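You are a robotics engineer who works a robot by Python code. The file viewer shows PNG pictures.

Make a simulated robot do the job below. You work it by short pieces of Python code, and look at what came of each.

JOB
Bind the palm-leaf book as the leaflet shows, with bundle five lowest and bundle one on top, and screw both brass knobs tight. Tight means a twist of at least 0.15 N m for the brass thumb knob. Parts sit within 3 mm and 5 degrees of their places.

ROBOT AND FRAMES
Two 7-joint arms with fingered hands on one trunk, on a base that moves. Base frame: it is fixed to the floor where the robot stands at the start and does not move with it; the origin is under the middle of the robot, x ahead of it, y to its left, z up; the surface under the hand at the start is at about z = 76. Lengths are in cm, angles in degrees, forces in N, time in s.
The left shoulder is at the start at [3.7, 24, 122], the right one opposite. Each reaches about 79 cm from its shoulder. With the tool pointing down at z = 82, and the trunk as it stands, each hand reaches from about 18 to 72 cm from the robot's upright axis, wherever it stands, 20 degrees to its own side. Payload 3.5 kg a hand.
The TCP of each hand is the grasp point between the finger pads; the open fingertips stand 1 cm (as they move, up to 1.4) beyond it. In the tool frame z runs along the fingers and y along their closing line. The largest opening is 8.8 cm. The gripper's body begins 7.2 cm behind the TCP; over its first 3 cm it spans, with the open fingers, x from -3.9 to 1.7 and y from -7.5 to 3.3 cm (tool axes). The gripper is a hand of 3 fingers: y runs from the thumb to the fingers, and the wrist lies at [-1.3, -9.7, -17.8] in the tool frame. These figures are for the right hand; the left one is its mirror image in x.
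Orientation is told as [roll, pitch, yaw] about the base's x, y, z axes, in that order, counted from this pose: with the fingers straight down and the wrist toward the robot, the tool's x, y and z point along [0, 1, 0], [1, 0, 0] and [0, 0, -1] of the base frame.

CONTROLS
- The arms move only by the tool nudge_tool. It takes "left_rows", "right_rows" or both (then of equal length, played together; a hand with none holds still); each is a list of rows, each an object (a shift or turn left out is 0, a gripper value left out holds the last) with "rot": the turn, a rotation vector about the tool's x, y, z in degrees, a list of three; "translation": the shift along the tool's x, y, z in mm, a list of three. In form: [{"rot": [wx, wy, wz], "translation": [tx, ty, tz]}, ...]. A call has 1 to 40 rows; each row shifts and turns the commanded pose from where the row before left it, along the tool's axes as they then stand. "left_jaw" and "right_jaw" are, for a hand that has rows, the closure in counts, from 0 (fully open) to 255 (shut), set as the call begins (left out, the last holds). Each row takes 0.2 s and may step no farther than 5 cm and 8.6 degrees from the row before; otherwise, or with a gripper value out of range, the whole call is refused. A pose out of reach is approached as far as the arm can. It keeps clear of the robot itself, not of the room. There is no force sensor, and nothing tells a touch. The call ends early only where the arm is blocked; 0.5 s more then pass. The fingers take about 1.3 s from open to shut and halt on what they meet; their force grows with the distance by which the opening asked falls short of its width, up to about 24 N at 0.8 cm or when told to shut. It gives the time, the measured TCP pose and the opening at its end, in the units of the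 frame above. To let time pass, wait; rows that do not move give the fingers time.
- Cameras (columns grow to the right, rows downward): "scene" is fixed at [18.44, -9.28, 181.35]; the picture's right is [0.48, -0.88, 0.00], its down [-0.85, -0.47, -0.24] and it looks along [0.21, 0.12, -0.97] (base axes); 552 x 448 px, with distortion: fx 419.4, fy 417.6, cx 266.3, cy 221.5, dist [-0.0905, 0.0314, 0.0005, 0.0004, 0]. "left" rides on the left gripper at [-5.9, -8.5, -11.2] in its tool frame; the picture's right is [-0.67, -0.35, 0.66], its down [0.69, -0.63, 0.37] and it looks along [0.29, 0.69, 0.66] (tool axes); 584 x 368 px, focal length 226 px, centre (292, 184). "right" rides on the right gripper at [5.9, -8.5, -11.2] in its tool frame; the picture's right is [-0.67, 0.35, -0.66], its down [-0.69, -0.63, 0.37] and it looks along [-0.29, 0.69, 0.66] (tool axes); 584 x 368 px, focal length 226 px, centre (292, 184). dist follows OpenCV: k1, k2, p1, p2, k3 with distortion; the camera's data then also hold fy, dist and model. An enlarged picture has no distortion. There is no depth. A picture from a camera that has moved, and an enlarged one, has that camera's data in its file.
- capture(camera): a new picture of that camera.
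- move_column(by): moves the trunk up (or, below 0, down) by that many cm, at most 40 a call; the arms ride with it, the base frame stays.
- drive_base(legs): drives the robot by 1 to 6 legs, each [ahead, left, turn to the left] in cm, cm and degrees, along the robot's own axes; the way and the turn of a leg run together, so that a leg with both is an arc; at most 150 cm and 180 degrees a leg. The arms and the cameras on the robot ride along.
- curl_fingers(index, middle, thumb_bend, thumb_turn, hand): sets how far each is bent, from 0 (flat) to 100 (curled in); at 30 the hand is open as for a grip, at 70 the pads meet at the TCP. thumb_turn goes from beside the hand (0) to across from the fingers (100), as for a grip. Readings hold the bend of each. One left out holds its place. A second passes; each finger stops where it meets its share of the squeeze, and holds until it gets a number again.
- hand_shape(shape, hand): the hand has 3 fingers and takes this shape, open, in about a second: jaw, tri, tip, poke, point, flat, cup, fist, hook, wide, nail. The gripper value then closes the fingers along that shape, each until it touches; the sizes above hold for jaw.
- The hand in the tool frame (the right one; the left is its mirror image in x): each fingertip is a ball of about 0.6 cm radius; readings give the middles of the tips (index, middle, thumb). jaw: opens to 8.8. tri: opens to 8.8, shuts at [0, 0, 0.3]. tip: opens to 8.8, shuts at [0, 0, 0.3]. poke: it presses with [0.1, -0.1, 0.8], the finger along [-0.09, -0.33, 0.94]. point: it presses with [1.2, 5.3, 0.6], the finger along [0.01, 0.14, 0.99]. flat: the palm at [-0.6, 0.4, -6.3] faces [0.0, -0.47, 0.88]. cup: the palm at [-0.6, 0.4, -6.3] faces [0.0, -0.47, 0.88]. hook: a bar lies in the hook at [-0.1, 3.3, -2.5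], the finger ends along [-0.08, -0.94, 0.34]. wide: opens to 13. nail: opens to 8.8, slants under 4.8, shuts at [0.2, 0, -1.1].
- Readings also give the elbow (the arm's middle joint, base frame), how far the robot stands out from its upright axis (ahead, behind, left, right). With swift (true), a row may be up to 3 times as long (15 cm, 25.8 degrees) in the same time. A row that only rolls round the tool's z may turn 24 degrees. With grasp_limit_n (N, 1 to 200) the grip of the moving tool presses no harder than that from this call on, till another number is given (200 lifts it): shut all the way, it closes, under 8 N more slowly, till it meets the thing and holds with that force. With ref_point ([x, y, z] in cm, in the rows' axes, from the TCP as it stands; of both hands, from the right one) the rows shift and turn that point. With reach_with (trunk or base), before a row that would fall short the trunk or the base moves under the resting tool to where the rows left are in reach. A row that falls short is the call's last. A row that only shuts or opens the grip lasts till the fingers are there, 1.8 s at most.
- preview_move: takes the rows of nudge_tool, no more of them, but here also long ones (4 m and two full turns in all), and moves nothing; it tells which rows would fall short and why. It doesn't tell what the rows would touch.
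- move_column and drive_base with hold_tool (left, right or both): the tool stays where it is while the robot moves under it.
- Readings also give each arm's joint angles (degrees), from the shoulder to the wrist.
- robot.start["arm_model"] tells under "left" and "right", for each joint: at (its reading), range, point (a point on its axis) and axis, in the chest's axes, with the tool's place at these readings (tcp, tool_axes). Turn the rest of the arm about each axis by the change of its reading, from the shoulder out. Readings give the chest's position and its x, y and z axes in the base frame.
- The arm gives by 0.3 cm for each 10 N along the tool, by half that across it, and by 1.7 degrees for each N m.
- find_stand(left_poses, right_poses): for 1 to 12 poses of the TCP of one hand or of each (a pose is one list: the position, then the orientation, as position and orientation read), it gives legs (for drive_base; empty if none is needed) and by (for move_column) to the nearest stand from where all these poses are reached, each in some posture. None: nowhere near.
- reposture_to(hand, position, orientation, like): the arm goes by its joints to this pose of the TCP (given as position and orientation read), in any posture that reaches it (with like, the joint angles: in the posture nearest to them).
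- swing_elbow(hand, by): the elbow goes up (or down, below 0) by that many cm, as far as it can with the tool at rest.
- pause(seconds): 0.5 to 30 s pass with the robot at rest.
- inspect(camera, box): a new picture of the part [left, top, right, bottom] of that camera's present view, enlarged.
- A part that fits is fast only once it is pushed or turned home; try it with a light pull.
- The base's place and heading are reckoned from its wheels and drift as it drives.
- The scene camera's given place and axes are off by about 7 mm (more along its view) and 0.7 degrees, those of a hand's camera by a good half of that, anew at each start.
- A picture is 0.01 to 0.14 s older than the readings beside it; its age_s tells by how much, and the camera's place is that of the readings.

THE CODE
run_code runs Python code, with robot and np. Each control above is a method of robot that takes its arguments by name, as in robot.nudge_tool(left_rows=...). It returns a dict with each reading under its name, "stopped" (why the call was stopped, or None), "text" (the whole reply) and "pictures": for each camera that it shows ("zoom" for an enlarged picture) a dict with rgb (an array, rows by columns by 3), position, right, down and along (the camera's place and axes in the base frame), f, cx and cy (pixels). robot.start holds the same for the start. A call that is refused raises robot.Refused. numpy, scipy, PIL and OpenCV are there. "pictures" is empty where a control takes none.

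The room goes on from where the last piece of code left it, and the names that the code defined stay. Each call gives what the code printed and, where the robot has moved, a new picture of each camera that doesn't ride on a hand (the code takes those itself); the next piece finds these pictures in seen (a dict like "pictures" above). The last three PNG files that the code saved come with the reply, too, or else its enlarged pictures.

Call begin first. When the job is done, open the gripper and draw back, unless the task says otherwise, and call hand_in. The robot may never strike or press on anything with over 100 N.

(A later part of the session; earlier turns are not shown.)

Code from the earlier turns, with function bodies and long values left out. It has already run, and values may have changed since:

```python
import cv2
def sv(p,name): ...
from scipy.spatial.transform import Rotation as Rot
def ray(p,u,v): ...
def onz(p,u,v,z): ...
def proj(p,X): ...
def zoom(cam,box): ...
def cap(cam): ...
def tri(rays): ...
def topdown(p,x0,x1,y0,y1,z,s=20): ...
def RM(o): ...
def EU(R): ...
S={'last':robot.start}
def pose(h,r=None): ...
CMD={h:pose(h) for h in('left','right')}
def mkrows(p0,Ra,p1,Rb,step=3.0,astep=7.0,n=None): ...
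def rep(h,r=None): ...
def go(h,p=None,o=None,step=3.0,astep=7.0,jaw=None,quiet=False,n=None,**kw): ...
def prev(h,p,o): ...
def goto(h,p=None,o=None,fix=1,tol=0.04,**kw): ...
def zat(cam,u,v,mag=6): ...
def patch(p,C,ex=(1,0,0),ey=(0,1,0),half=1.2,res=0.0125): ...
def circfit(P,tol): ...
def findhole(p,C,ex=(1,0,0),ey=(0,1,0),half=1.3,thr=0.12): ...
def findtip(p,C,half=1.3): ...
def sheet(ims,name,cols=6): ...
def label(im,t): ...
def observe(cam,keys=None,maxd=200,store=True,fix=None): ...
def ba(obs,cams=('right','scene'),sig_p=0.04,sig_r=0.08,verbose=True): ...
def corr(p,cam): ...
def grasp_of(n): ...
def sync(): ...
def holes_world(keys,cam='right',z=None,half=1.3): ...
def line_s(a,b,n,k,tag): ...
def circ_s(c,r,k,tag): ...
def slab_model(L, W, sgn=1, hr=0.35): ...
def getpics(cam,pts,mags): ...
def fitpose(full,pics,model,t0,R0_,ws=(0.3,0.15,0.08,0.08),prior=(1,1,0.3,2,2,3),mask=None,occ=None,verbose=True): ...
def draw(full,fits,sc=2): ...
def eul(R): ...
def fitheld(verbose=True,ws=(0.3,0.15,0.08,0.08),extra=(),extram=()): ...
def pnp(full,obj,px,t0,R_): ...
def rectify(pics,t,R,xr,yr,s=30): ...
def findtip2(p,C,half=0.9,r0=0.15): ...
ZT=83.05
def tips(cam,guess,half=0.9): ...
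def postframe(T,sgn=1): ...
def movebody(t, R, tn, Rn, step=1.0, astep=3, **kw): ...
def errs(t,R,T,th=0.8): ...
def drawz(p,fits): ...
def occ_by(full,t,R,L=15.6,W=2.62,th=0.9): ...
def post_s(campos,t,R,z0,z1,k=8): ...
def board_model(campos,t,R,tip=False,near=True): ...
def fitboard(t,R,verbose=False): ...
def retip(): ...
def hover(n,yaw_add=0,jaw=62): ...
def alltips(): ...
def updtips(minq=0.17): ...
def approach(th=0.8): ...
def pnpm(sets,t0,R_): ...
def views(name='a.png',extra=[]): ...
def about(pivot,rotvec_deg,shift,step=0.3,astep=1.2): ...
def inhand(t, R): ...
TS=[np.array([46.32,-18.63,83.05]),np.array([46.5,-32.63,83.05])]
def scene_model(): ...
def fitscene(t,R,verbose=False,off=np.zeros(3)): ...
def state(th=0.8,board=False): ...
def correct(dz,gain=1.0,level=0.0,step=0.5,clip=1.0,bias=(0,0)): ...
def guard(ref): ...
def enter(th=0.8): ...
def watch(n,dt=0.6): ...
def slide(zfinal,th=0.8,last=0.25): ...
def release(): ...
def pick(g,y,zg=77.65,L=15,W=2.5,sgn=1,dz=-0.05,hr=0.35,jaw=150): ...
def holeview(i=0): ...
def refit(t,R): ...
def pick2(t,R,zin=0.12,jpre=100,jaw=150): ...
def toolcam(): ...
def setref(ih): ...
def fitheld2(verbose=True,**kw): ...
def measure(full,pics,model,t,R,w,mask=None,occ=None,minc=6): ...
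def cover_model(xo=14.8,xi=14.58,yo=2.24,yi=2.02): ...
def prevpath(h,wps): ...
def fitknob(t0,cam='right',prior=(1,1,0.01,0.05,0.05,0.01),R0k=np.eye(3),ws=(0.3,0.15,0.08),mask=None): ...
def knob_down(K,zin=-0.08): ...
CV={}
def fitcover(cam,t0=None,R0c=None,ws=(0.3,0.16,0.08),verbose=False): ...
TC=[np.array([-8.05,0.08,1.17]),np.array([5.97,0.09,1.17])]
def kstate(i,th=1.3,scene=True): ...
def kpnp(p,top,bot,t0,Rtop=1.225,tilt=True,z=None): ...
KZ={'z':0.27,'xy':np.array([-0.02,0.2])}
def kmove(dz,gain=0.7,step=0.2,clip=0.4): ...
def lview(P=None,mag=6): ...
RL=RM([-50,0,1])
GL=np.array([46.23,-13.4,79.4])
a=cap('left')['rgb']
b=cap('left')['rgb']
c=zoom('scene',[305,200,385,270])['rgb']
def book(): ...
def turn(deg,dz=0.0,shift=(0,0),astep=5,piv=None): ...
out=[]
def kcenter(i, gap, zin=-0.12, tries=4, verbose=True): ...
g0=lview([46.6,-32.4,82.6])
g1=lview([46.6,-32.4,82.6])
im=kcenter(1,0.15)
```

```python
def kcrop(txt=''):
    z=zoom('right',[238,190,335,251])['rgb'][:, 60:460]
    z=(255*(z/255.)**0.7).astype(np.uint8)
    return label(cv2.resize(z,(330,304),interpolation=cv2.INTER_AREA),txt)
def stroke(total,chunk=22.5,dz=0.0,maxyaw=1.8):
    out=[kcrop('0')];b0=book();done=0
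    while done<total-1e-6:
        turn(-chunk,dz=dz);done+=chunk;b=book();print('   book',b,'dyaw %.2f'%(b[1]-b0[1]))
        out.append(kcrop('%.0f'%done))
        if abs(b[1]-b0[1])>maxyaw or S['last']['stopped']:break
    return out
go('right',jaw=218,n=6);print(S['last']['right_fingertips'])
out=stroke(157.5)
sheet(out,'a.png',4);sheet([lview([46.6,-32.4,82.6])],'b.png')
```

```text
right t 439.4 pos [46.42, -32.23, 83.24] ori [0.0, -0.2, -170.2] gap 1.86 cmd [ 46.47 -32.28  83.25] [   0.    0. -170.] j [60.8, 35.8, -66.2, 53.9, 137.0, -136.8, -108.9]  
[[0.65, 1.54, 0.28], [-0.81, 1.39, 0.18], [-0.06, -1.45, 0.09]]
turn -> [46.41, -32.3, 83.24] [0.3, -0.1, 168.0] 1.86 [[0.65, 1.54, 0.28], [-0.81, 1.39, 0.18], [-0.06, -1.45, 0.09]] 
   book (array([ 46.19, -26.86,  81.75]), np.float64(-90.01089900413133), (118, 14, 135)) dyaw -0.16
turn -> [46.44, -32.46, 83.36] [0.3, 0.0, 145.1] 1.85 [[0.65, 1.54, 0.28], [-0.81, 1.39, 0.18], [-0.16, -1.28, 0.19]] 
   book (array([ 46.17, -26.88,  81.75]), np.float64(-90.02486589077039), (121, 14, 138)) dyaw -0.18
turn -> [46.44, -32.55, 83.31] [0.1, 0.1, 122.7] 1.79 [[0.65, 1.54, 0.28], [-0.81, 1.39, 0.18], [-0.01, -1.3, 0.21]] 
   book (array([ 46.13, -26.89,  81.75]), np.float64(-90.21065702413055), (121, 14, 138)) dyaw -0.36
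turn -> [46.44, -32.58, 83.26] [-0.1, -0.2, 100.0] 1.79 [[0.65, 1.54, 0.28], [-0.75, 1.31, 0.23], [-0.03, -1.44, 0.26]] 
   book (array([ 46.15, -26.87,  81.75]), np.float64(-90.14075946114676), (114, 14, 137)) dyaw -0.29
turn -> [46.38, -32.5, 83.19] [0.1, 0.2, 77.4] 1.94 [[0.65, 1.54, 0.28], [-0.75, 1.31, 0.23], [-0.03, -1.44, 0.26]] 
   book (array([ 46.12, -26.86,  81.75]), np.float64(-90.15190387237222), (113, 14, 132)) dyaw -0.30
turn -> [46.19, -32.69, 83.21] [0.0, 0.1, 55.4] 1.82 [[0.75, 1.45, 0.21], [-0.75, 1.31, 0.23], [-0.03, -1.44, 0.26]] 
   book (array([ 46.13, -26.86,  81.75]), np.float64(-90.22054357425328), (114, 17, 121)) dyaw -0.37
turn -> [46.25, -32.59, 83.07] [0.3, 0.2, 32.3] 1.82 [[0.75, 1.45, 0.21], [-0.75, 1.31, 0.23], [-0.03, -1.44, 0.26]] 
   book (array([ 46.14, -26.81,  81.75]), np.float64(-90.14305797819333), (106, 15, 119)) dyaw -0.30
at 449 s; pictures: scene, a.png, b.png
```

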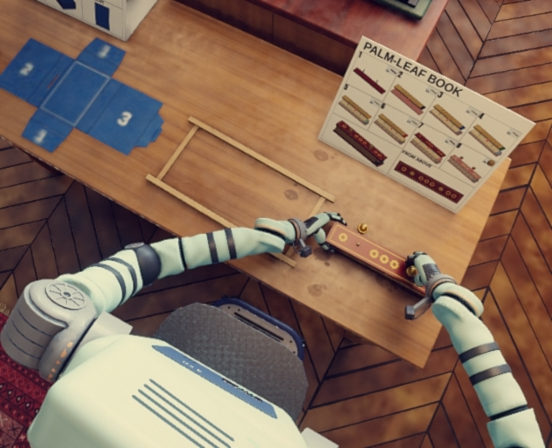

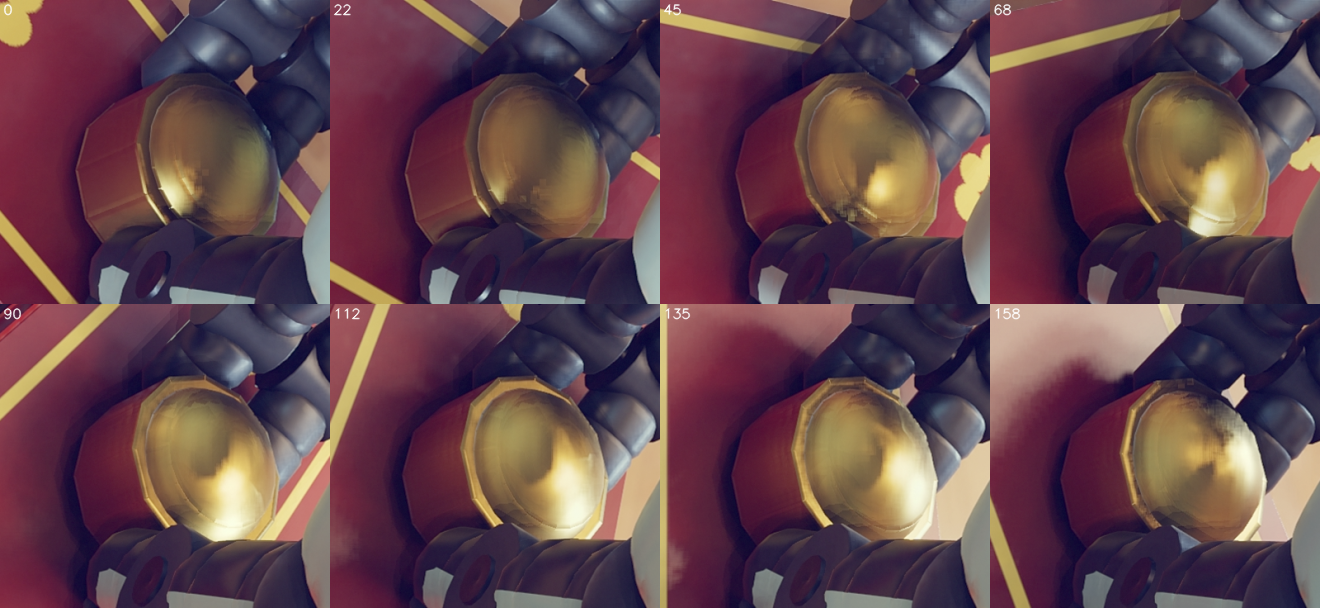

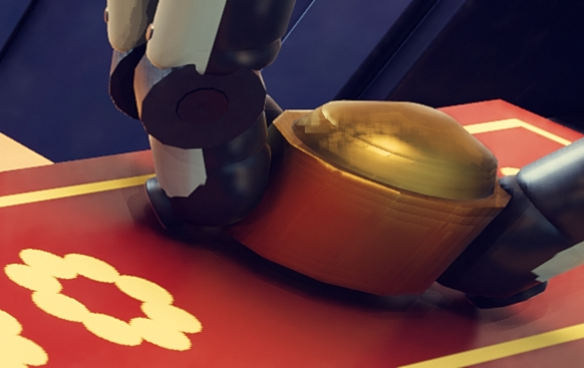

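```python
out=stroke(45)
go('right',jaw=150,n=4)
g2=lview([46.6,-32.4,82.6])
turn(100,dz=0.1,astep=8);turn(102.5,dz=0.0,astep=8)
g3=lview([46.6,-32.4,82.6])
sheet(out,'a.png',4);sheet([g1,g3],'b.png')
```

```text
turn -> [46.19, -32.53, 83.3] [0.1, 0.1, 10.3] 1.82 [[0.75, 1.45, 0.21], [-0.75, 1.31, 0.23], [-0.03, -1.44, 0.26]] 
   book (array([ 46.22, -26.69,  81.75]), np.float64(-89.80911318034677), (102, 14, 115)) dyaw 0.34
turn -> [46.15, -32.43, 83.23] [-0.1, 0.2, -12.2] 1.78 [[0.75, 1.45, 0.21], [-0.71, 1.29, 0.28], [-0.04, -1.41, 0.19]] 
   book (array([ 46.21, -26.68,  81.75]), np.float64(-89.88315844668995), (104, 14, 124)) dyaw 0.26
right t 453.2 pos [46.08, -32.3, 83.17] ori [-0.2, 0.2, -12.1] gap 3.68 cmd [ 46.28 -32.28  83.25] [  0.    0.  -12.5] j [24.6, 52.1, -42.9, 109.7, 41.8, -83.7, 92.2]  
turn -> [46.17, -32.47, 83.39] [0.0, -0.2, 87.6] 3.68 [[0.68, 2.41, 0.31], [-0.69, 2.34, 0.28], [0.02, -2.53, 0.17]] 
turn -> [46.34, -32.39, 83.49] [-0.1, 0.1, -170.1] 3.68 [[0.68, 2.41, 0.31], [-0.69, 2.34, 0.28], [0.02, -2.53, 0.17]]
at 459 s; pictures: scene, a.png, b.png
```

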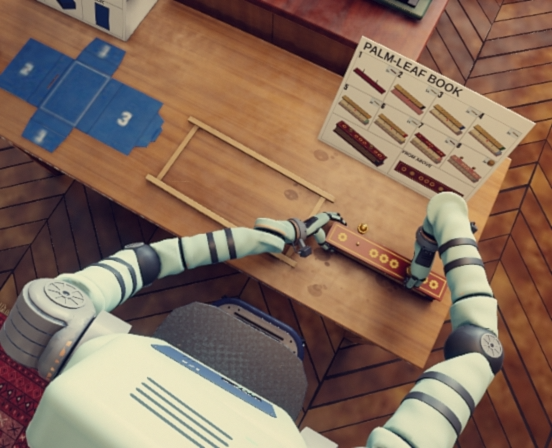

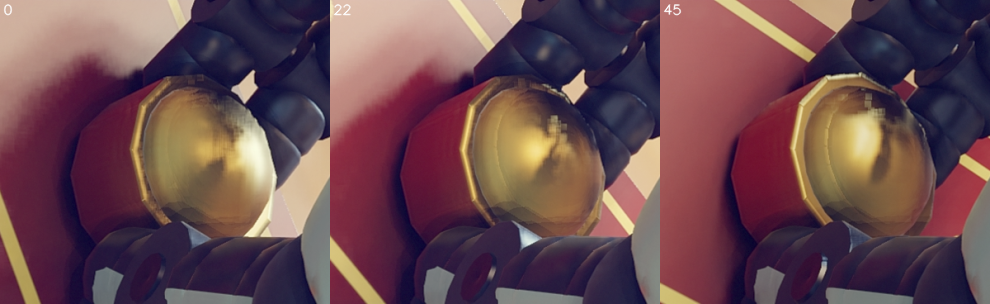

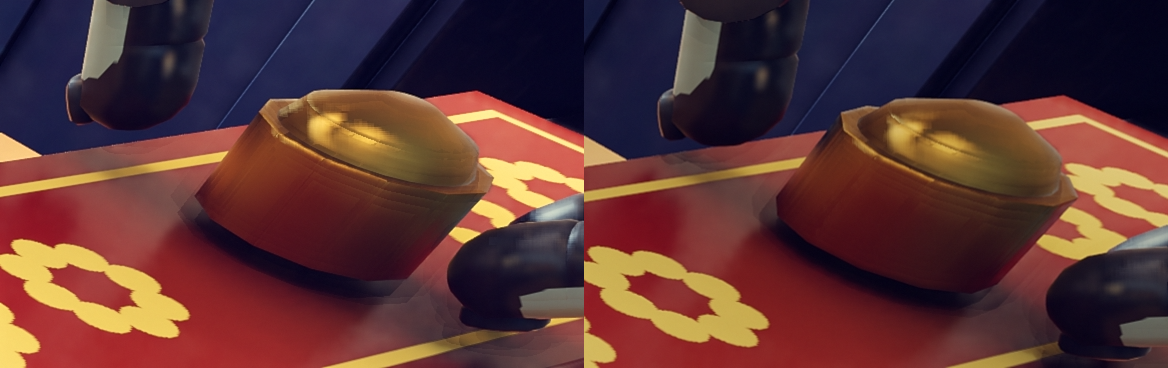

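```python
def cycle(i,gap,total=202.5,jaw=218):
    im=kcenter(i,gap)
    go('right',jaw=jaw,n=6)
    out=stroke(total)
    return out
def reset_hand(yaw=190):
    go('right',jaw=150,n=4,quiet=True)
    y=EU(CMD['right'][1])[2];y=y+360 if y<-120 else y
    d=yaw-y
    if abs(d)>1:
        turn(d/2,dz=0.1,astep=8);turn(d/2,astep=8)
out=cycle(1,0.12)
sheet(out,'a.png',5)
reset_hand();g4=lview([46.6,-32.4,82.6]);sheet([g3,g4],'b.png')
```

```text
center (89, 14, 89) 23 knob-post [-0.01  0.08] in hand [-0.22  0.12  0.12]
  center (89, 14, 89) 23 knob-post [0.18 0.05] in hand [-0.02 -0.14 -0.02]
  center (87, 14, 87) 22 knob-post [-0.03  0.08] in hand [-0.1   0.13 -0.09]
right t 462.3 pos [46.29, -32.28, 83.24] ori [-0.2, 0.0, -170.2] gap 1.81 cmd [ 46.58 -32.07  83.07] [   0.    0. -170.] j [61.1, 35.8, -67.5, 53.5, 136.8, -135.1, -110.3]  
turn -> [46.22, -32.46, 83.1] [0.3, -0.1, 167.7] 1.84 [[0.7, 1.37, 0.26], [-0.77, 1.46, 0.24], [-0.14, -1.45, 0.16]] 
   book (array([ 46.21, -26.67,  81.75]), np.float64(-89.83680010936074), (117, 14, 136)) dyaw -0.03
turn -> [46.19, -32.47, 83.1] [0.2, -0.3, 145.0] 1.84 [[0.7, 1.37, 0.26], [-0.77, 1.46, 0.24], [-0.14, -1.45, 0.16]] 
   book (array([ 46.22, -26.65,  81.75]), np.float64(-89.7937243335723), (120, 14, 136)) dyaw 0.02
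turn -> [46.19, -32.46, 83.11] [0.2, -0.1, 122.8] 1.83 [[0.7, 1.37, 0.26], [-0.77, 1.46, 0.24], [-0.14, -1.45, 0.16]] 
   book (array([ 46.24, -26.56,  81.75]), np.float64(-89.7322306021844), (121, 14, 139)) dyaw 0.08
turn -> [46.22, -32.29, 83.13] [0.1, -0.3, 100.0] 1.83 [[0.7, 1.37, 0.26], [-0.79, 1.53, 0.29], [-0.16, -1.39, 0.23]] 
   book (array([ 46.32, -26.62,  81.75]), np.float64(-89.44725989163084), (110, 14, 137)) dyaw 0.36
turn -> [46.19, -32.28, 83.11] [0.1, -0.1, 77.4] 1.92 [[0.7, 1.37, 0.26], [-0.68, 1.57, 0.26], [-0.12, -1.43, 0.2]] 
   book (array([ 46.33, -26.65,  81.75]), np.float64(-89.37632128512382), (107, 14, 125)) dyaw 0.43
turn -> [46.18, -32.46, 83.0] [0.1, -0.1, 54.7] 1.78 [[0.67, 1.34, 0.3], [-0.68, 1.57, 0.26], [-0.12, -1.43, 0.2]] 
   book (array([ 46.32, -26.67,  81.75]), np.float64(-89.43784803320199), (108, 15, 120)) dyaw 0.37
turn -> [46.14, -32.41, 83.02] [0.0, -0.3, 32.4] 1.74 [[0.67, 1.34, 0.3], [-0.77, 1.6, 0.32], [0.02, -1.36, 0.2]] 
   book (array([ 46.32, -26.67,  81.75]), np.float64(-89.42423151454169), (96, 14, 113)) dyaw 0.39
turn -> [46.26, -32.2, 83.16] [0.0, 0.0, 10.0] 1.75 [[0.72, 1.37, 0.37], [-0.78, 1.47, 0.3], [-0.01, -1.4, 0.22]] 
   book (array([ 46.31, -26.68,  81.75]), np.float64(-89.51069396822882), (101, 14, 114)) dyaw 0.30
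turn -> [46.22, -32.17, 83.16] [-0.1, -0.3, -12.7] 1.74 [[0.84, 1.37, 0.28], [-0.75, 1.54, 0.2], [-0.01, -1.4, 0.22]] 
   book (array([ 46.27, -26.7 ,  81.75]), np.float64(-89.6444706780464), (103, 14, 126)) dyaw 0.17
turn -> [46.23, -32.33, 83.3] [0.2, -0.1, 88.8] 3.57 [[0.74, 2.4, 0.36], [-0.69, 2.41, 0.23], [-0.03, -2.48, 0.3]] 
turn -> [46.3, -32.19, 83.21] [-0.1, -0.3, -169.8] 3.52 [[0.74, 2.4, 0.36], [-0.69, 2.41, 0.23], [-0.03, -2.48, 0.3]]
at 484 s; pictures: scene, a.png, b.png
```

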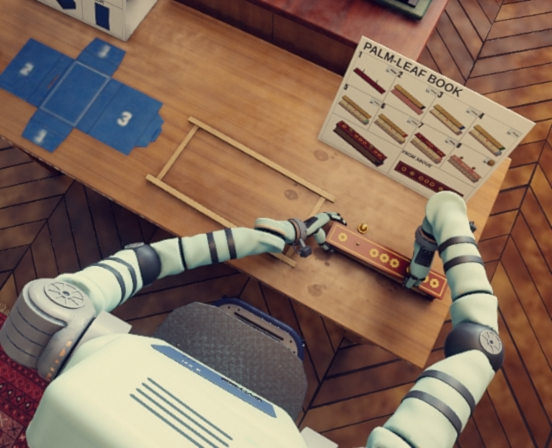

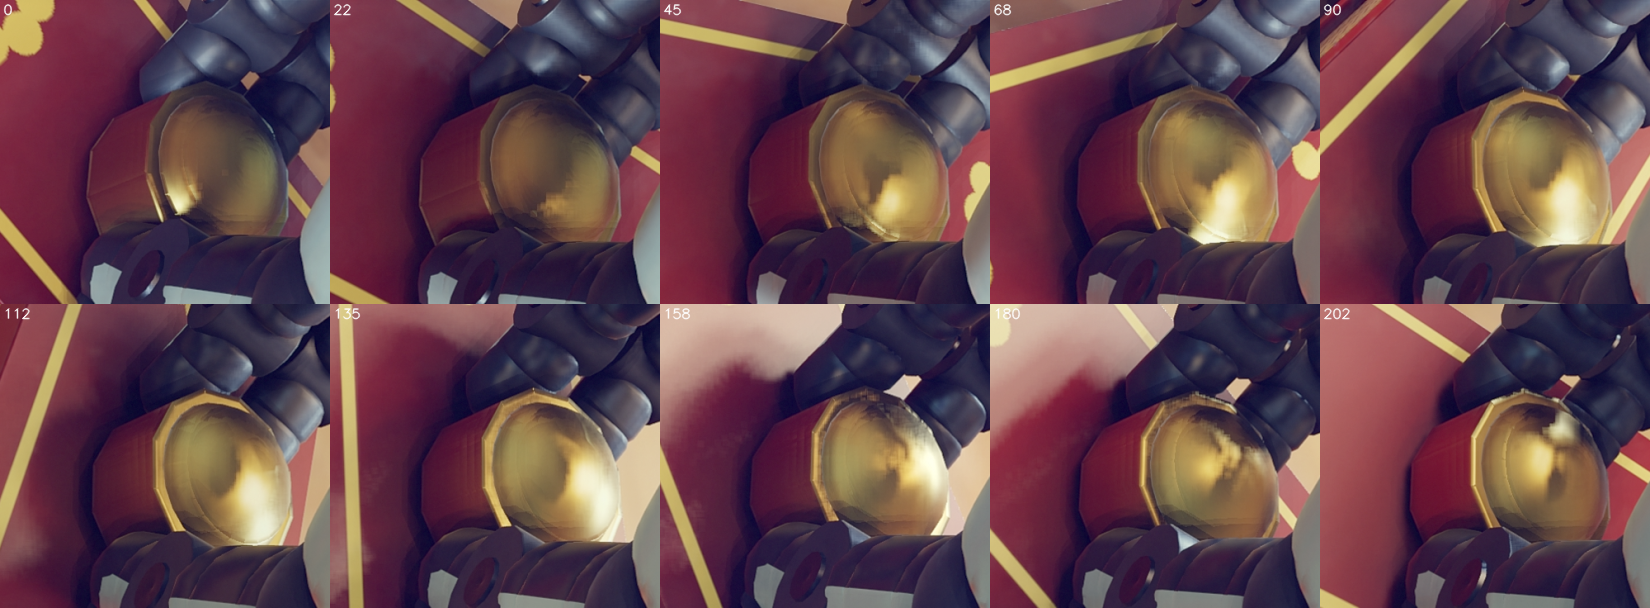

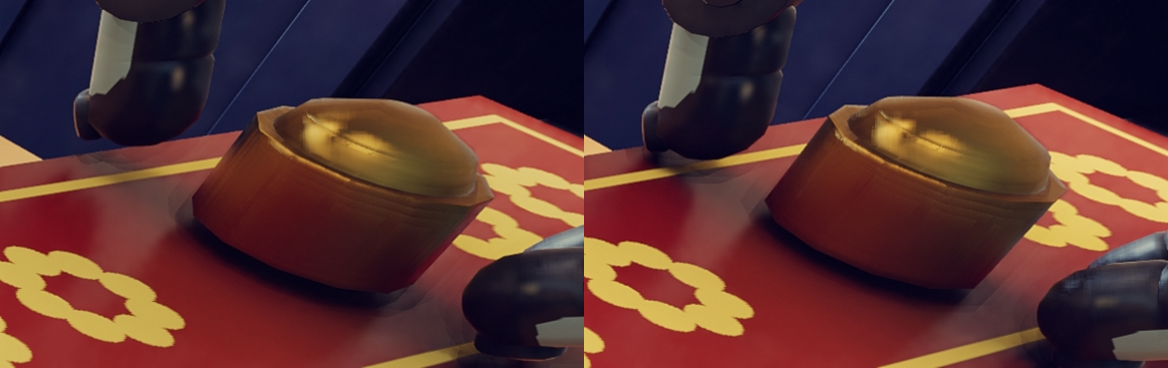

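```python
out=cycle(1,0.07)
sheet(out,'a.png',5);sheet([g4,lview([46.6,-32.4,82.6])],'b.png')
```

```text
center (88, 14, 88) 22 knob-post [-0.17  0.08] in hand [-0.05  0.03  0.05]
  center (88, 14, 88) 22 knob-post [-0.17  0.08] in hand [-0.05  0.04  0.01]
  center (88, 14, 88) 22 knob-post [-0.19  0.05] in hand [ 0.11  0.12 -0.07]
  center (88, 14, 88) 21 knob-post [-0.19  0.05] in hand [ 0.11  0.14 -0.07]
right t 486.6 pos [46.38, -32.21, 83.11] ori [-0.1, -0.3, -170.0] gap 1.8 cmd [ 46.63 -32.07  82.89] [   0.    0. -170.] j [62.5, 35.6, -70.6, 52.6, 137.8, -133.1, -112.0]  
turn -> [46.42, -31.97, 83.18] [-0.1, 0.1, 167.5] 1.39 [[0.77, 1.62, 0.46], [-0.78, 1.1, 0.34], [-0.26, -1.24, 0.16]] 
   book (array([ 46.12, -26.84,  81.75]), np.float64(-90.03628154171892), (116, 14, 135)) dyaw -0.84
turn -> [46.22, -32.33, 83.15] [0.2, 0.1, 145.4] 1.37 [[0.62, 1.29, 0.34], [-0.74, 1.13, 0.36], [-0.27, -1.19, 0.21]] 
   book (array([ 46.03, -26.92,  81.75]), np.float64(-90.34926695240807), (122, 14, 139)) dyaw -1.15
turn -> [46.16, -32.36, 83.15] [0.0, 0.2, 122.9] 1.3 [[0.62, 1.29, 0.34], [-0.78, 1.03, 0.33], [-0.3, -1.08, 0.17]] 
   book (array([ 46.03, -26.92,  81.75]), np.float64(-90.42906915243415), (118, 14, 139)) dyaw -1.23
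turn -> [46.35, -32.53, 83.1] [0.1, 0.2, 100.0] 1.35 [[0.62, 1.29, 0.34], [-0.79, 1.07, 0.3], [-0.41, -1.15, 0.24]] 
   book (array([ 45.97, -26.89,  81.75]), np.float64(-90.49327118875667), (112, 14, 137)) dyaw -1.30
turn -> [46.4, -32.39, 83.14] [0.0, 0.2, 77.7] 1.38 [[0.73, 1.37, 0.35], [-0.79, 1.07, 0.3], [-0.41, -1.15, 0.24]] 
   book (array([ 45.95, -26.87,  81.75]), np.float64(-90.65010847824371), (108, 14, 130)) dyaw -1.45
turn -> [46.32, -32.47, 83.05] [-0.3, -0.1, 55.4] 1.27 [[0.82, 1.3, 0.29], [-0.79, 1.07, 0.3], [-0.45, -1.31, 0.21]] 
   book (array([ 45.91, -26.84,  81.75]), np.float64(-90.8084160816832), (111, 16, 122)) dyaw -1.61
turn -> [46.07, -32.62, 83.21] [-0.1, -0.2, 32.5] 1.19 [[0.75, 1.41, 0.29], [-0.79, 1.07, 0.3], [-0.38, -1.22, 0.21]] 
   book (array([ 45.84, -26.73,  81.75]), np.float64(-91.13551814755644), (107, 14, 121)) dyaw -1.94
at 497 s; pictures: scene, a.png, b.png
```

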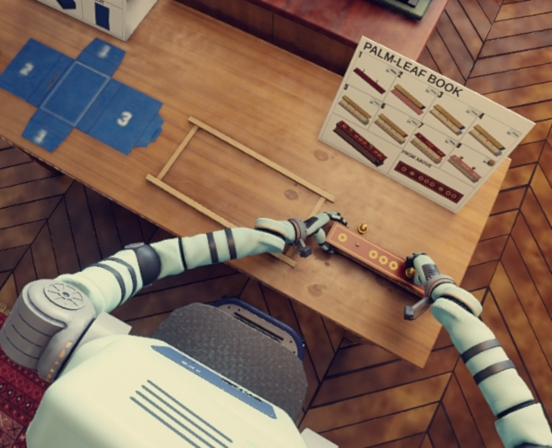

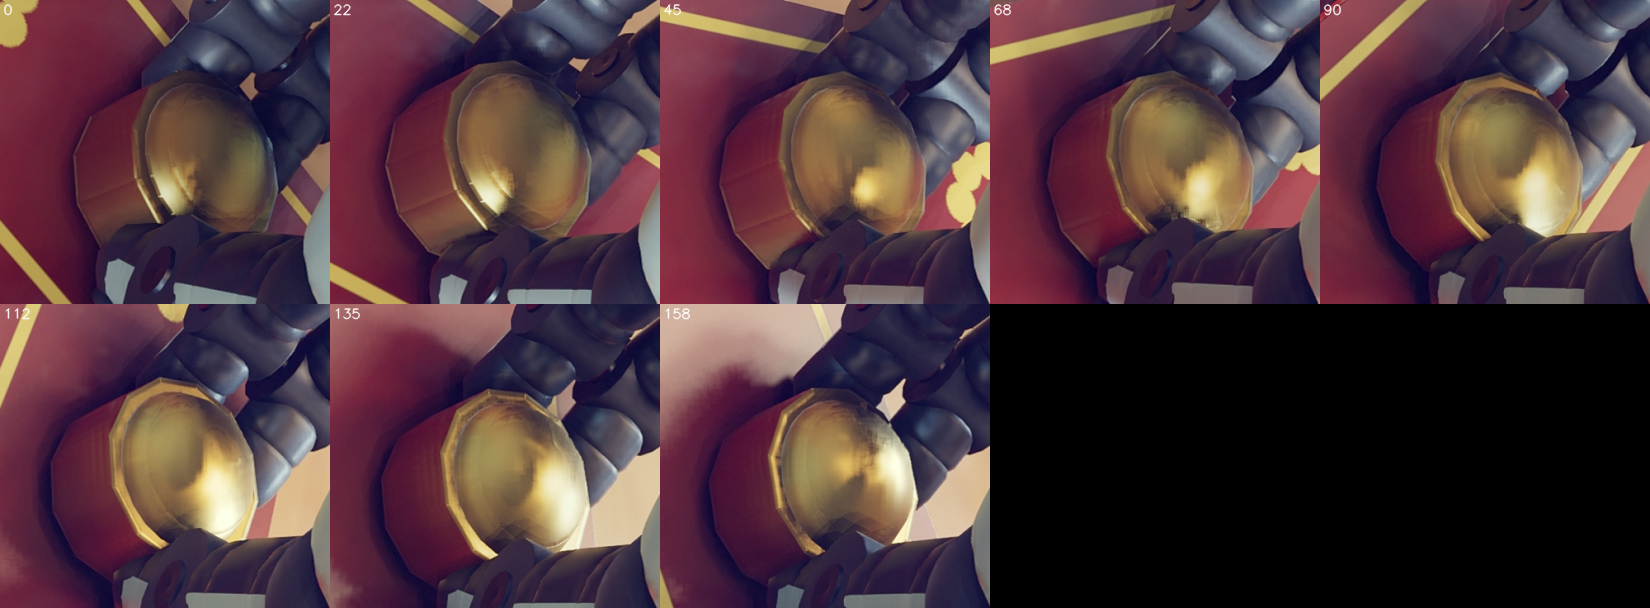

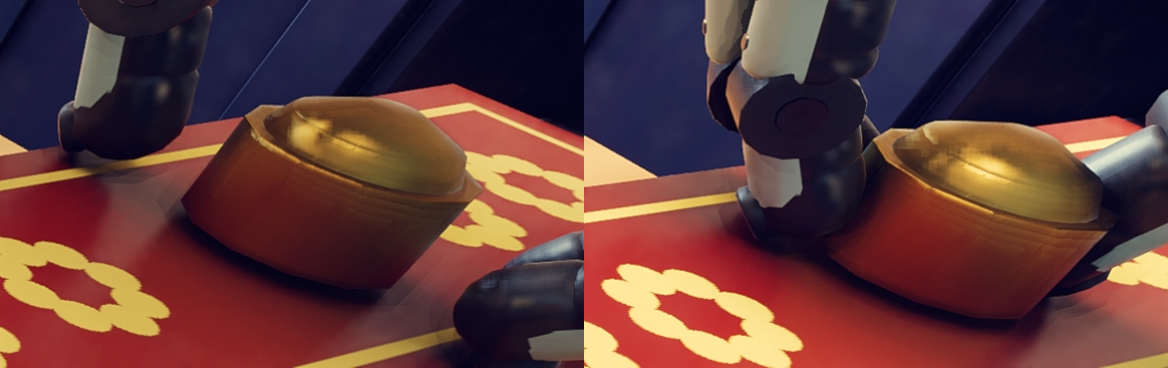

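```python
go('right',CMD['right'][0]+[0,0,0.35],jaw=150,n=4)
reset_hand()
g5=lview([46.0,-32.4,82.6])
def kcenter(i,gap,tries=4,zc=1.43):
    for j in range(tries):
        t,R,q,full,pics,f=fitcover('right');CV['right']=(t,R)
        pt,Rt=toolcam();ih=Rt.T@(t+R@np.r_[TC[i][:2],0]-pt)
        print('  center',tuple(int(a) for a in q),'post foot in hand',ih,'cmd z %.2f'%CMD['right'][0][2])
        d=ih-np.array([0,0.08,zc])
        if np.abs(d[:2]).max()<0.12 and abs(d[2])<0.07:break
        assert np.abs(d).max()<1.5
        if j==tries-1:break
        pc,Rc=CMD['right'];p=pc+Rc@(d*0.75);p[2]=max(p[2],83.15);go('right',p,step=0.3,quiet=True)
print(book());CV['right']=(CV['scene'][0]+[0.02,0.37,0.1],CV['scene'][1])
out=cycle(1,0.04)
sheet(out,'a.png',5);sheet([g5,lview([46.0,-32.4,82.6])],'b.png')
```

```text
right t 499.0 pos [45.99, -32.24, 83.3] ori [0.0, -0.2, 32.5] gap 3.58 cmd [ 46.45 -32.14  83.24] [ 0.   0.  32.5] j [40.3, 68.7, -65.5, 103.3, 59.8, -35.2, 34.2]  
turn -> [46.16, -32.3, 83.38] [0.1, 0.0, 111.1] 3.66 [[0.68, 2.48, 0.32], [-0.82, 2.36, 0.35], [-0.03, -2.5, 0.28]] 
turn -> [46.26, -32.24, 83.28] [0.2, 0.0, -170.0] 3.66 [[0.68, 2.48, 0.32], [-0.82, 2.36, 0.35], [-0.03, -2.5, 0.28]] 
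(array([ 46.31, -26.55,  81.75]), np.float64(-89.47971526744696), (115, 14, 134))
  center (89, 14, 91) post foot in hand [-0.1  -0.06  1.56] cmd z 83.34
  center (90, 14, 92) post foot in hand [-0.13 -0.04  1.55] cmd z 83.24
  center (89, 14, 90) post foot in hand [0.04 0.07 1.49] cmd z 83.15
right t 508.7 pos [46.47, -32.12, 83.17] ori [0.1, -0.1, -170.2] gap 1.84 cmd [ 46.79 -31.86  83.15] [   0.    0. -170.] j [64.1, 36.5, -74.7, 53.5, 139.0, -129.6, -113.7]  
turn -> [46.53, -32.26, 83.12] [0.0, -0.1, 167.5] 1.9 [[0.78, 1.31, 0.28], [-0.69, 1.48, 0.22], [-0.14, -1.46, 0.26]] 
   book (array([ 46.32, -26.47,  81.75]), np.float64(-89.5059646888321), (117, 14, 137)) dyaw 0.06
turn -> [46.52, -32.25, 83.14] [0.2, 0.0, 145.0] 1.88 [[0.78, 1.38, 0.29], [-0.69, 1.48, 0.22], [0.05, -1.46, 0.19]] 
   book (array([ 46.3 , -26.53,  81.75]), np.float64(-89.46880050921672), (116, 14, 135)) dyaw 0.09
turn -> [46.48, -32.3, 83.13] [0.4, -0.2, 122.6] 1.88 [[0.78, 1.38, 0.29], [-0.69, 1.48, 0.22], [0.05, -1.46, 0.19]] 
   book (array([ 46.34, -26.53,  81.75]), np.float64(-89.63779252421051), (110, 14, 138)) dyaw -0.07
turn -> [46.25, -32.24, 83.19] [0.2, 0.0, 99.7] 1.96 [[0.72, 1.39, 0.15], [-0.69, 1.48, 0.22], [0.13, -1.39, 0.25]] 
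   book (array([ 46.34, -26.53,  81.75]), np.float64(-89.48996523159713), (109, 14, 136)) dyaw 0.07
turn -> [46.27, -32.23, 83.09] [0.3, 0.0, 77.3] 1.96 [[0.7, 1.33, 0.17], [-0.79, 1.54, 0.23], [-0.01, -1.36, 0.12]] 
   book (array([ 46.33, -26.53,  81.75]), np.float64(-89.30319590616917), (107, 14, 124)) dyaw 0.26
turn -> [46.3, -32.18, 83.09] [0.0, -0.1, 54.9] 1.96 [[0.7, 1.33, 0.17], [-0.79, 1.54, 0.23], [0.08, -1.4, 0.25]] 
   book (array([ 46.36, -26.54,  81.75]), np.float64(-89.38099653609957), (108, 15, 122)) dyaw 0.18
turn -> [46.22, -32.12, 83.05] [0.2, -0.1, 32.3] 1.93 [[0.7, 1.33, 0.17], [-0.7, 1.48, 0.2], [0.02, -1.41, 0.11]] 
   book (array([ 46.36, -26.56,  81.75]), np.float64(-89.26534523231393), (98, 14, 118)) dyaw 0.30
turn -> [46.13, -32.18, 83.11] [-0.2, 0.0, 9.7] 1.95 [[0.65, 1.49, 0.11], [-0.7, 1.48, 0.2], [0.12, -1.41, 0.12]] 
   book (array([ 46.33, -26.64,  81.75]), np.float64(-89.52523607455527), (98, 14, 117)) dyaw 0.04
turn -> [46.07, -31.92, 83.07] [-0.1, -0.3, -12.7] 1.92 [[0.68, 1.34, 0.34], [-0.7, 1.48, 0.2], [-0.03, -1.6, 0.19]] 
   book (array([ 46.26, -26.66,  81.75]), np.float64(-89.595834014269), (97, 14, 128)) dyaw -0.03
at 522 s; pictures: scene, a.png, b.png
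```

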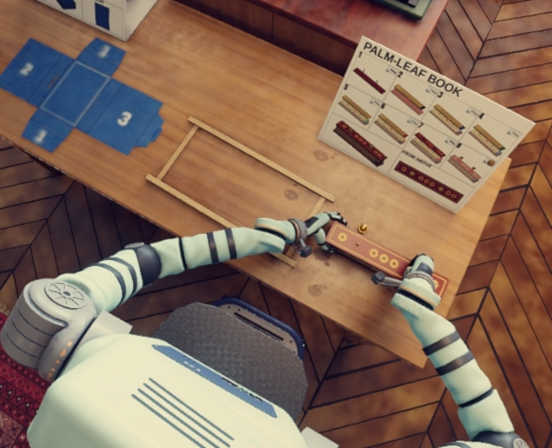

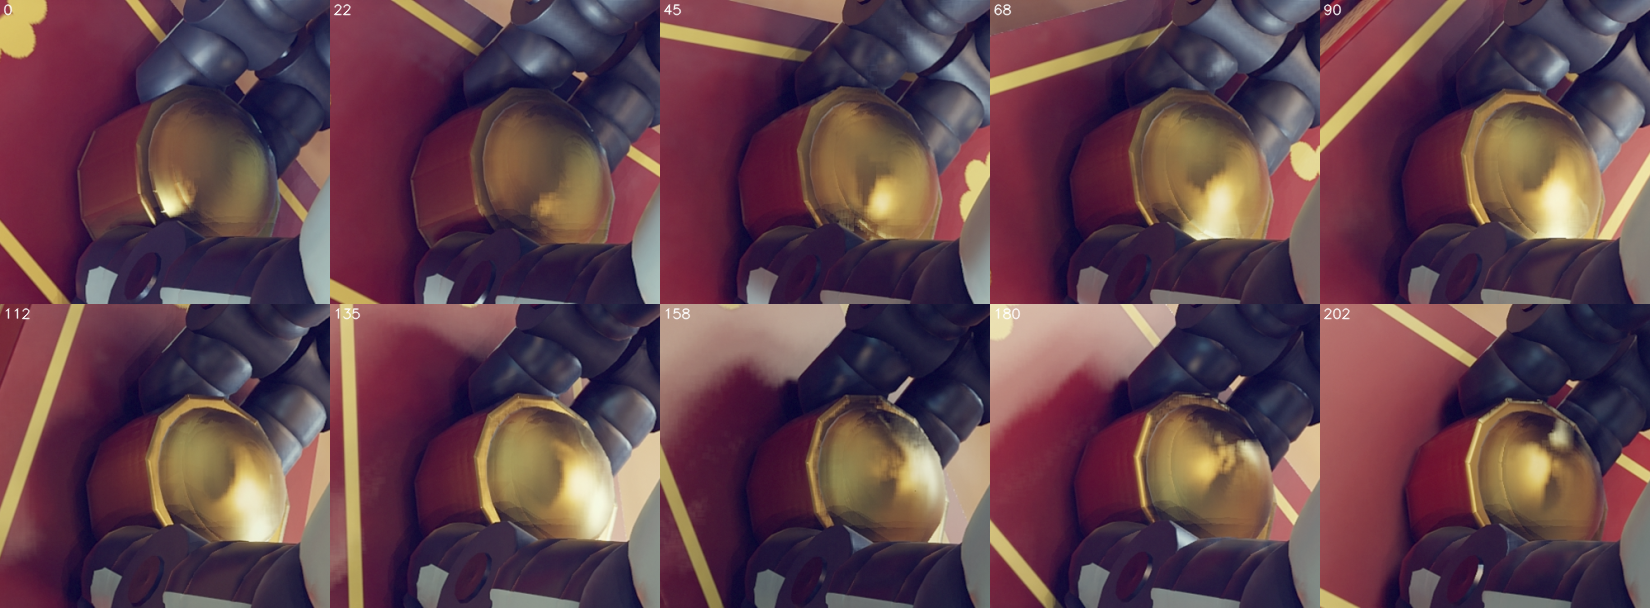

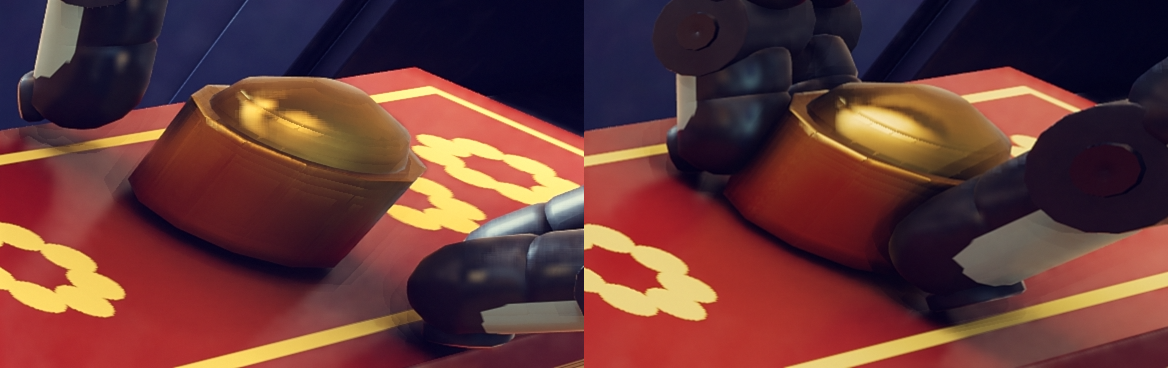

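```python
go('right',CMD['right'][0]+[0,0,0.1],jaw=150,n=4,quiet=True)
reset_hand()
g6=lview([46.3,-32.4,82.6])
out=cycle(1,0.02)
sheet(out,'a.png',5);sheet([g6,lview([46.3,-32.4,82.6])],'b.png')
```

```text
turn -> [46.1, -32.11, 83.44] [0.4, 0.1, 88.6] 3.69 [[0.68, 2.46, 0.33], [-0.75, 2.36, 0.27], [-0.01, -2.52, 0.28]] 
turn -> [46.36, -32.05, 83.5] [0.1, 0.1, -170.0] 3.69 [[0.68, 2.46, 0.33], [-0.75, 2.36, 0.27], [-0.01, -2.52, 0.28]] 
  center (89, 14, 90) post foot in hand [0.19 0.08 1.66] cmd z 83.35
  center (89, 14, 89) post foot in hand [0.   0.01 1.43] cmd z 83.18
right t 535.4 pos [46.42, -32.18, 83.23] ori [0.1, 0.0, -170.2] gap 1.77 cmd [ 46.82 -32.01  83.18] [   0.    0. -170.] j [64.8, 37.4, -76.3, 54.6, 139.7, -128.3, -114.1]  
turn -> [46.34, -32.28, 83.15] [0.3, -0.1, 167.3] 1.77 [[0.58, 1.51, 0.31], [-0.86, 1.39, 0.14], [-0.09, -1.44, 0.24]] 
   book (array([ 46.25, -26.68,  81.75]), np.float64(-89.56589790494981), (116, 14, 135)) dyaw -0.08
turn -> [46.38, -32.31, 83.15] [0.2, -0.1, 144.9] 1.8 [[0.81, 1.52, 0.25], [-0.78, 1.38, 0.34], [0.02, -1.45, 0.2]] 
   book (array([ 46.26, -26.68,  81.75]), np.float64(-89.69500715333932), (119, 14, 135)) dyaw -0.21
turn -> [46.35, -32.42, 83.27] [0.2, 0.0, 122.5] 1.89 [[0.58, 1.59, 0.22], [-0.78, 1.38, 0.34], [0.02, -1.45, 0.2]] 
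   book (array([ 46.27, -26.68,  81.75]), np.float64(-89.79801932701908), (119, 14, 138)) dyaw -0.31
turn -> [46.31, -32.4, 83.27] [-0.1, 0.2, 100.1] 1.81 [[0.71, 1.46, 0.34], [-0.7, 1.48, 0.19], [0.02, -1.45, 0.2]] 
   book (array([ 46.22, -26.59,  81.75]), np.float64(-89.66174137265187), (116, 14, 138)) dyaw -0.17
turn -> [46.21, -32.33, 83.13] [0.1, 0.1, 77.5] 1.84 [[0.71, 1.46, 0.34], [-0.75, 1.39, 0.29], [0.02, -1.45, 0.2]] 
   book (array([ 46.2 , -26.67,  81.75]), np.float64(-89.60945168225072), (110, 14, 127)) dyaw -0.12
turn -> [46.05, -32.46, 83.15] [0.0, 0.2, 55.2] 1.85 [[0.71, 1.46, 0.34], [-0.79, 1.44, 0.14], [0.12, -1.3, 0.2]] 
   book (array([ 46.19, -26.66,  81.75]), np.float64(-89.78032921220546), (111, 15, 120)) dyaw -0.29
turn -> [46.13, -32.49, 83.18] [-0.1, 0.2, 32.7] 1.84 [[0.63, 1.5, 0.35], [-0.86, 1.4, 0.32], [0.01, -1.37, 0.14]] 
   book (array([ 46.2 , -26.66,  81.75]), np.float64(-89.82508344209467), (99, 14, 113)) dyaw -0.34
turn -> [46.13, -32.45, 83.19] [0.1, 0.3, 10.0] 1.84 [[0.63, 1.5, 0.35], [-0.86, 1.4, 0.32], [0.09, -1.45, 0.22]] 
   book (array([ 46.23, -26.64,  81.75]), np.float64(-89.80989501375254), (103, 15, 117)) dyaw -0.32
turn -> [45.96, -32.19, 83.15] [0.1, 0.2, -12.4] 1.85 [[0.63, 1.5, 0.35], [-0.86, 1.4, 0.32], [-0.14, -1.41, 0.22]] 
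   book (array([ 46.27, -26.61,  81.75]), np.float64(-89.59628715988404), (108, 14, 126)) dyaw -0.11
at 549 s; pictures: scene, a.png, b.png
```

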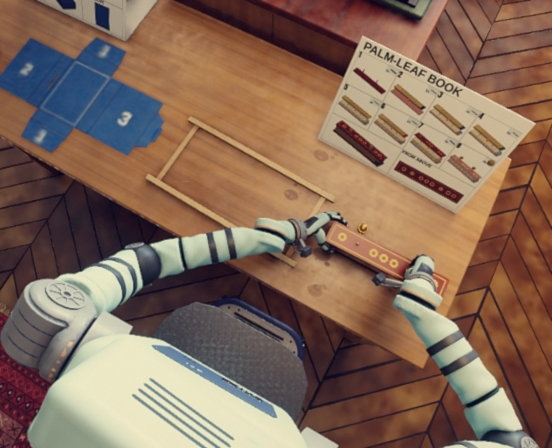

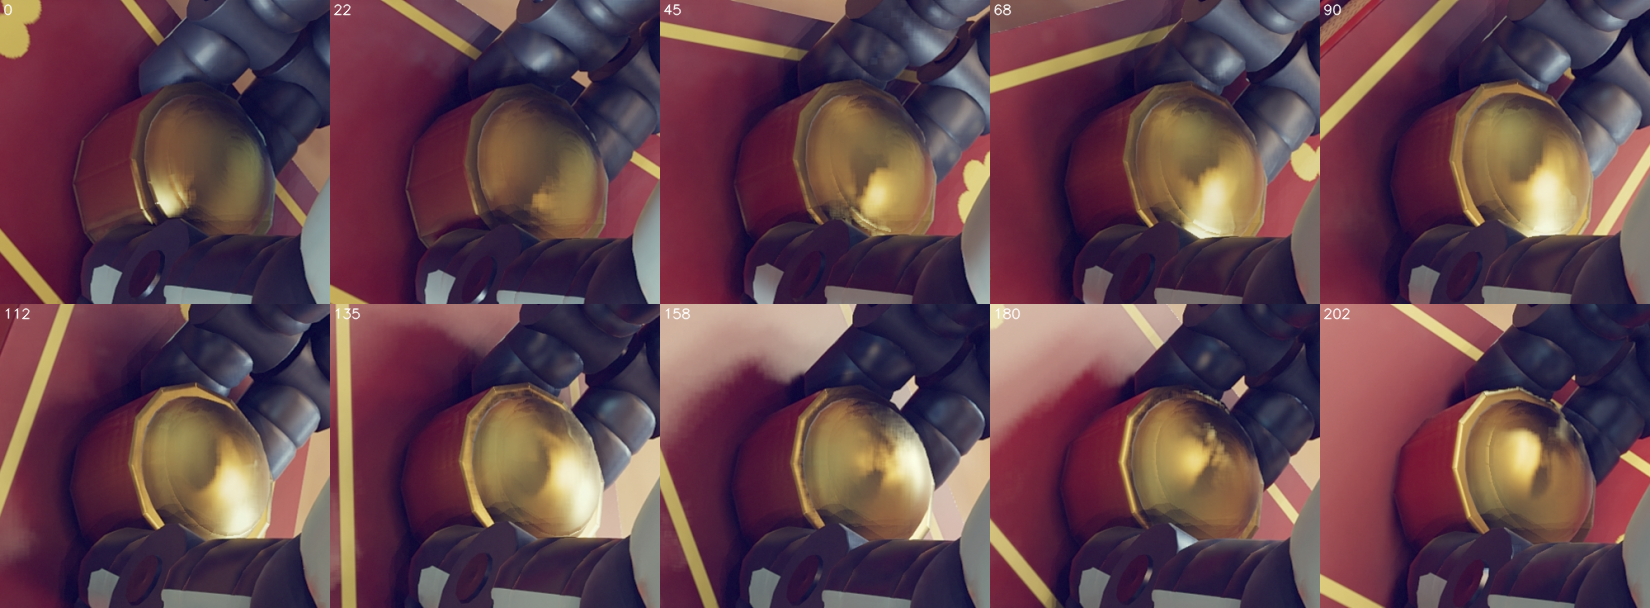

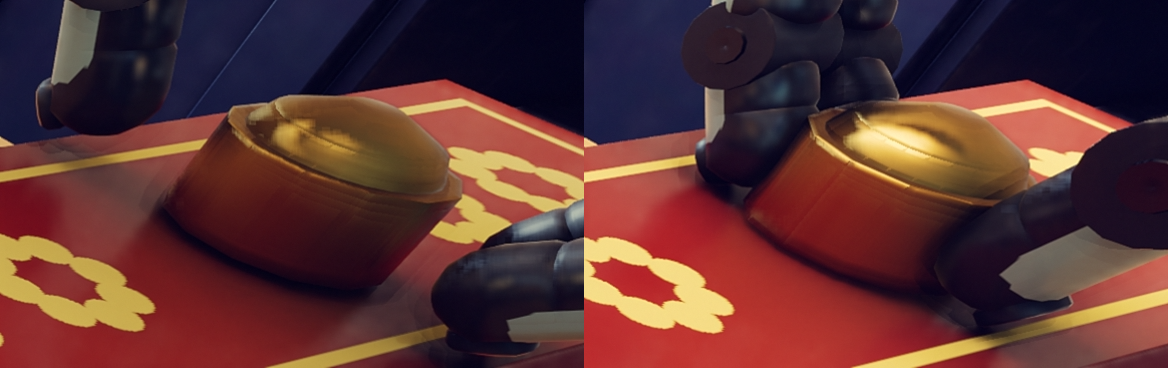

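```python
go('right',CMD['right'][0]+[0,0,0.1],jaw=150,n=4,quiet=True)
reset_hand()
g7=lview([46.3,-32.4,82.6])
kcenter(1,0);go('right',jaw=220,n=6)
out=stroke(202.5,maxyaw=1.0)
sheet(out,'a.png',5);sheet([g7,lview([46.3,-32.4,82.6])],'b.png')
```

```text
turn -> [46.04, -32.36, 83.17] [0.2, -0.2, 88.6] 3.68 [[0.83, 2.42, 0.34], [-0.68, 2.42, 0.29], [-0.04, -2.51, 0.19]] 
turn -> [46.22, -32.18, 83.47] [-0.1, 0.0, -170.1] 3.68 [[0.83, 2.42, 0.34], [-0.68, 2.42, 0.29], [-0.04, -2.51, 0.19]] 
  center (89, 14, 90) post foot in hand [ 0.07 -0.09  1.58] cmd z 83.38
  center (90, 14, 90) post foot in hand [0.01 0.08 1.44] cmd z 83.26
right t 561.0 pos [46.34, -32.48, 83.2] ori [-0.1, -0.2, -170.3] gap 1.76 cmd [ 46.95 -32.04  83.26] [   0.    0. -170.] j [67.0, 37.5, -81.7, 53.8, 141.9, -124.4, -117.4]  
turn -> [46.4, -32.36, 83.19] [-0.1, -0.1, 167.4] 1.74 [[0.77, 1.31, 0.33], [-0.64, 1.53, 0.33], [-0.12, -1.41, 0.26]] 
   book (array([ 46.35, -26.62,  81.75]), np.float64(-89.32000411046697), (119, 14, 136)) dyaw 0.03
turn -> [46.36, -32.39, 83.2] [0.1, 0.1, 145.0] 1.77 [[0.77, 1.31, 0.33], [-0.64, 1.53, 0.33], [-0.16, -1.45, 0.12]] 
   book (array([ 46.38, -26.62,  81.75]), np.float64(-89.14815842882236), (116, 14, 135)) dyaw 0.20
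turn -> [46.35, -32.36, 83.19] [0.3, -0.3, 122.4] 1.77 [[0.77, 1.31, 0.33], [-0.64, 1.53, 0.33], [-0.01, -1.46, 0.25]] 
   book (array([ 46.42, -26.63,  81.75]), np.float64(-88.94492648140314), (119, 14, 138)) dyaw 0.41
turn -> [46.33, -32.36, 83.28] [0.0, 0.1, 99.9] 1.77 [[0.77, 1.31, 0.33], [-0.74, 1.45, 0.35], [0.0, -1.44, 0.08]] 
   book (array([ 46.47, -26.75,  81.75]), np.float64(-88.99935188060788), (115, 14, 135)) dyaw 0.35
turn -> [46.23, -32.34, 83.33] [0.0, 0.2, 77.5] 1.74 [[0.69, 1.21, 0.3], [-0.79, 1.57, 0.42], [-0.13, -1.45, 0.17]] 
   book (array([ 46.44, -26.8 ,  81.75]), np.float64(-88.76101209197033), (111, 15, 126)) dyaw 0.59
turn -> [46.08, -32.4, 83.23] [0.2, 0.1, 55.3] 1.7 [[0.82, 1.27, 0.27], [-0.76, 1.45, 0.28], [-0.13, -1.45, 0.17]] 
   book (array([ 46.42, -26.87,  81.75]), np.float64(-88.80678285623027), (110, 14, 121)) dyaw 0.55
turn -> [46.06, -32.37, 83.22] [0.0, 0.2, 32.4] 1.69 [[0.82, 1.27, 0.27], [-0.76, 1.45, 0.28], [-0.13, -1.45, 0.17]] 
   book (array([ 46.36, -26.95,  81.75]), np.float64(-89.05844900137818), (100, 15, 115)) dyaw 0.29
turn -> [46.13, -32.33, 83.17] [-0.2, -0.1, 9.9] 1.69 [[0.82, 1.27, 0.27], [-0.76, 1.45, 0.28], [-0.13, -1.45, 0.17]] 
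   book (array([ 46.35, -27.04,  81.75]), np.float64(-89.13343563175734), (101, 14, 118)) dyaw 0.22
turn -> [46.16, -32.17, 83.31] [0.0, -0.1, -12.4] 1.76 [[0.73, 1.23, 0.33], [-0.78, 1.65, 0.33], [-0.26, -1.42, 0.17]] 
   book (array([ 46.22, -26.99,  81.75]), np.float64(-89.66766457830292), (102, 14, 130)) dyaw -0.31
at 574 s; pictures: scene, a.png, b.png
```

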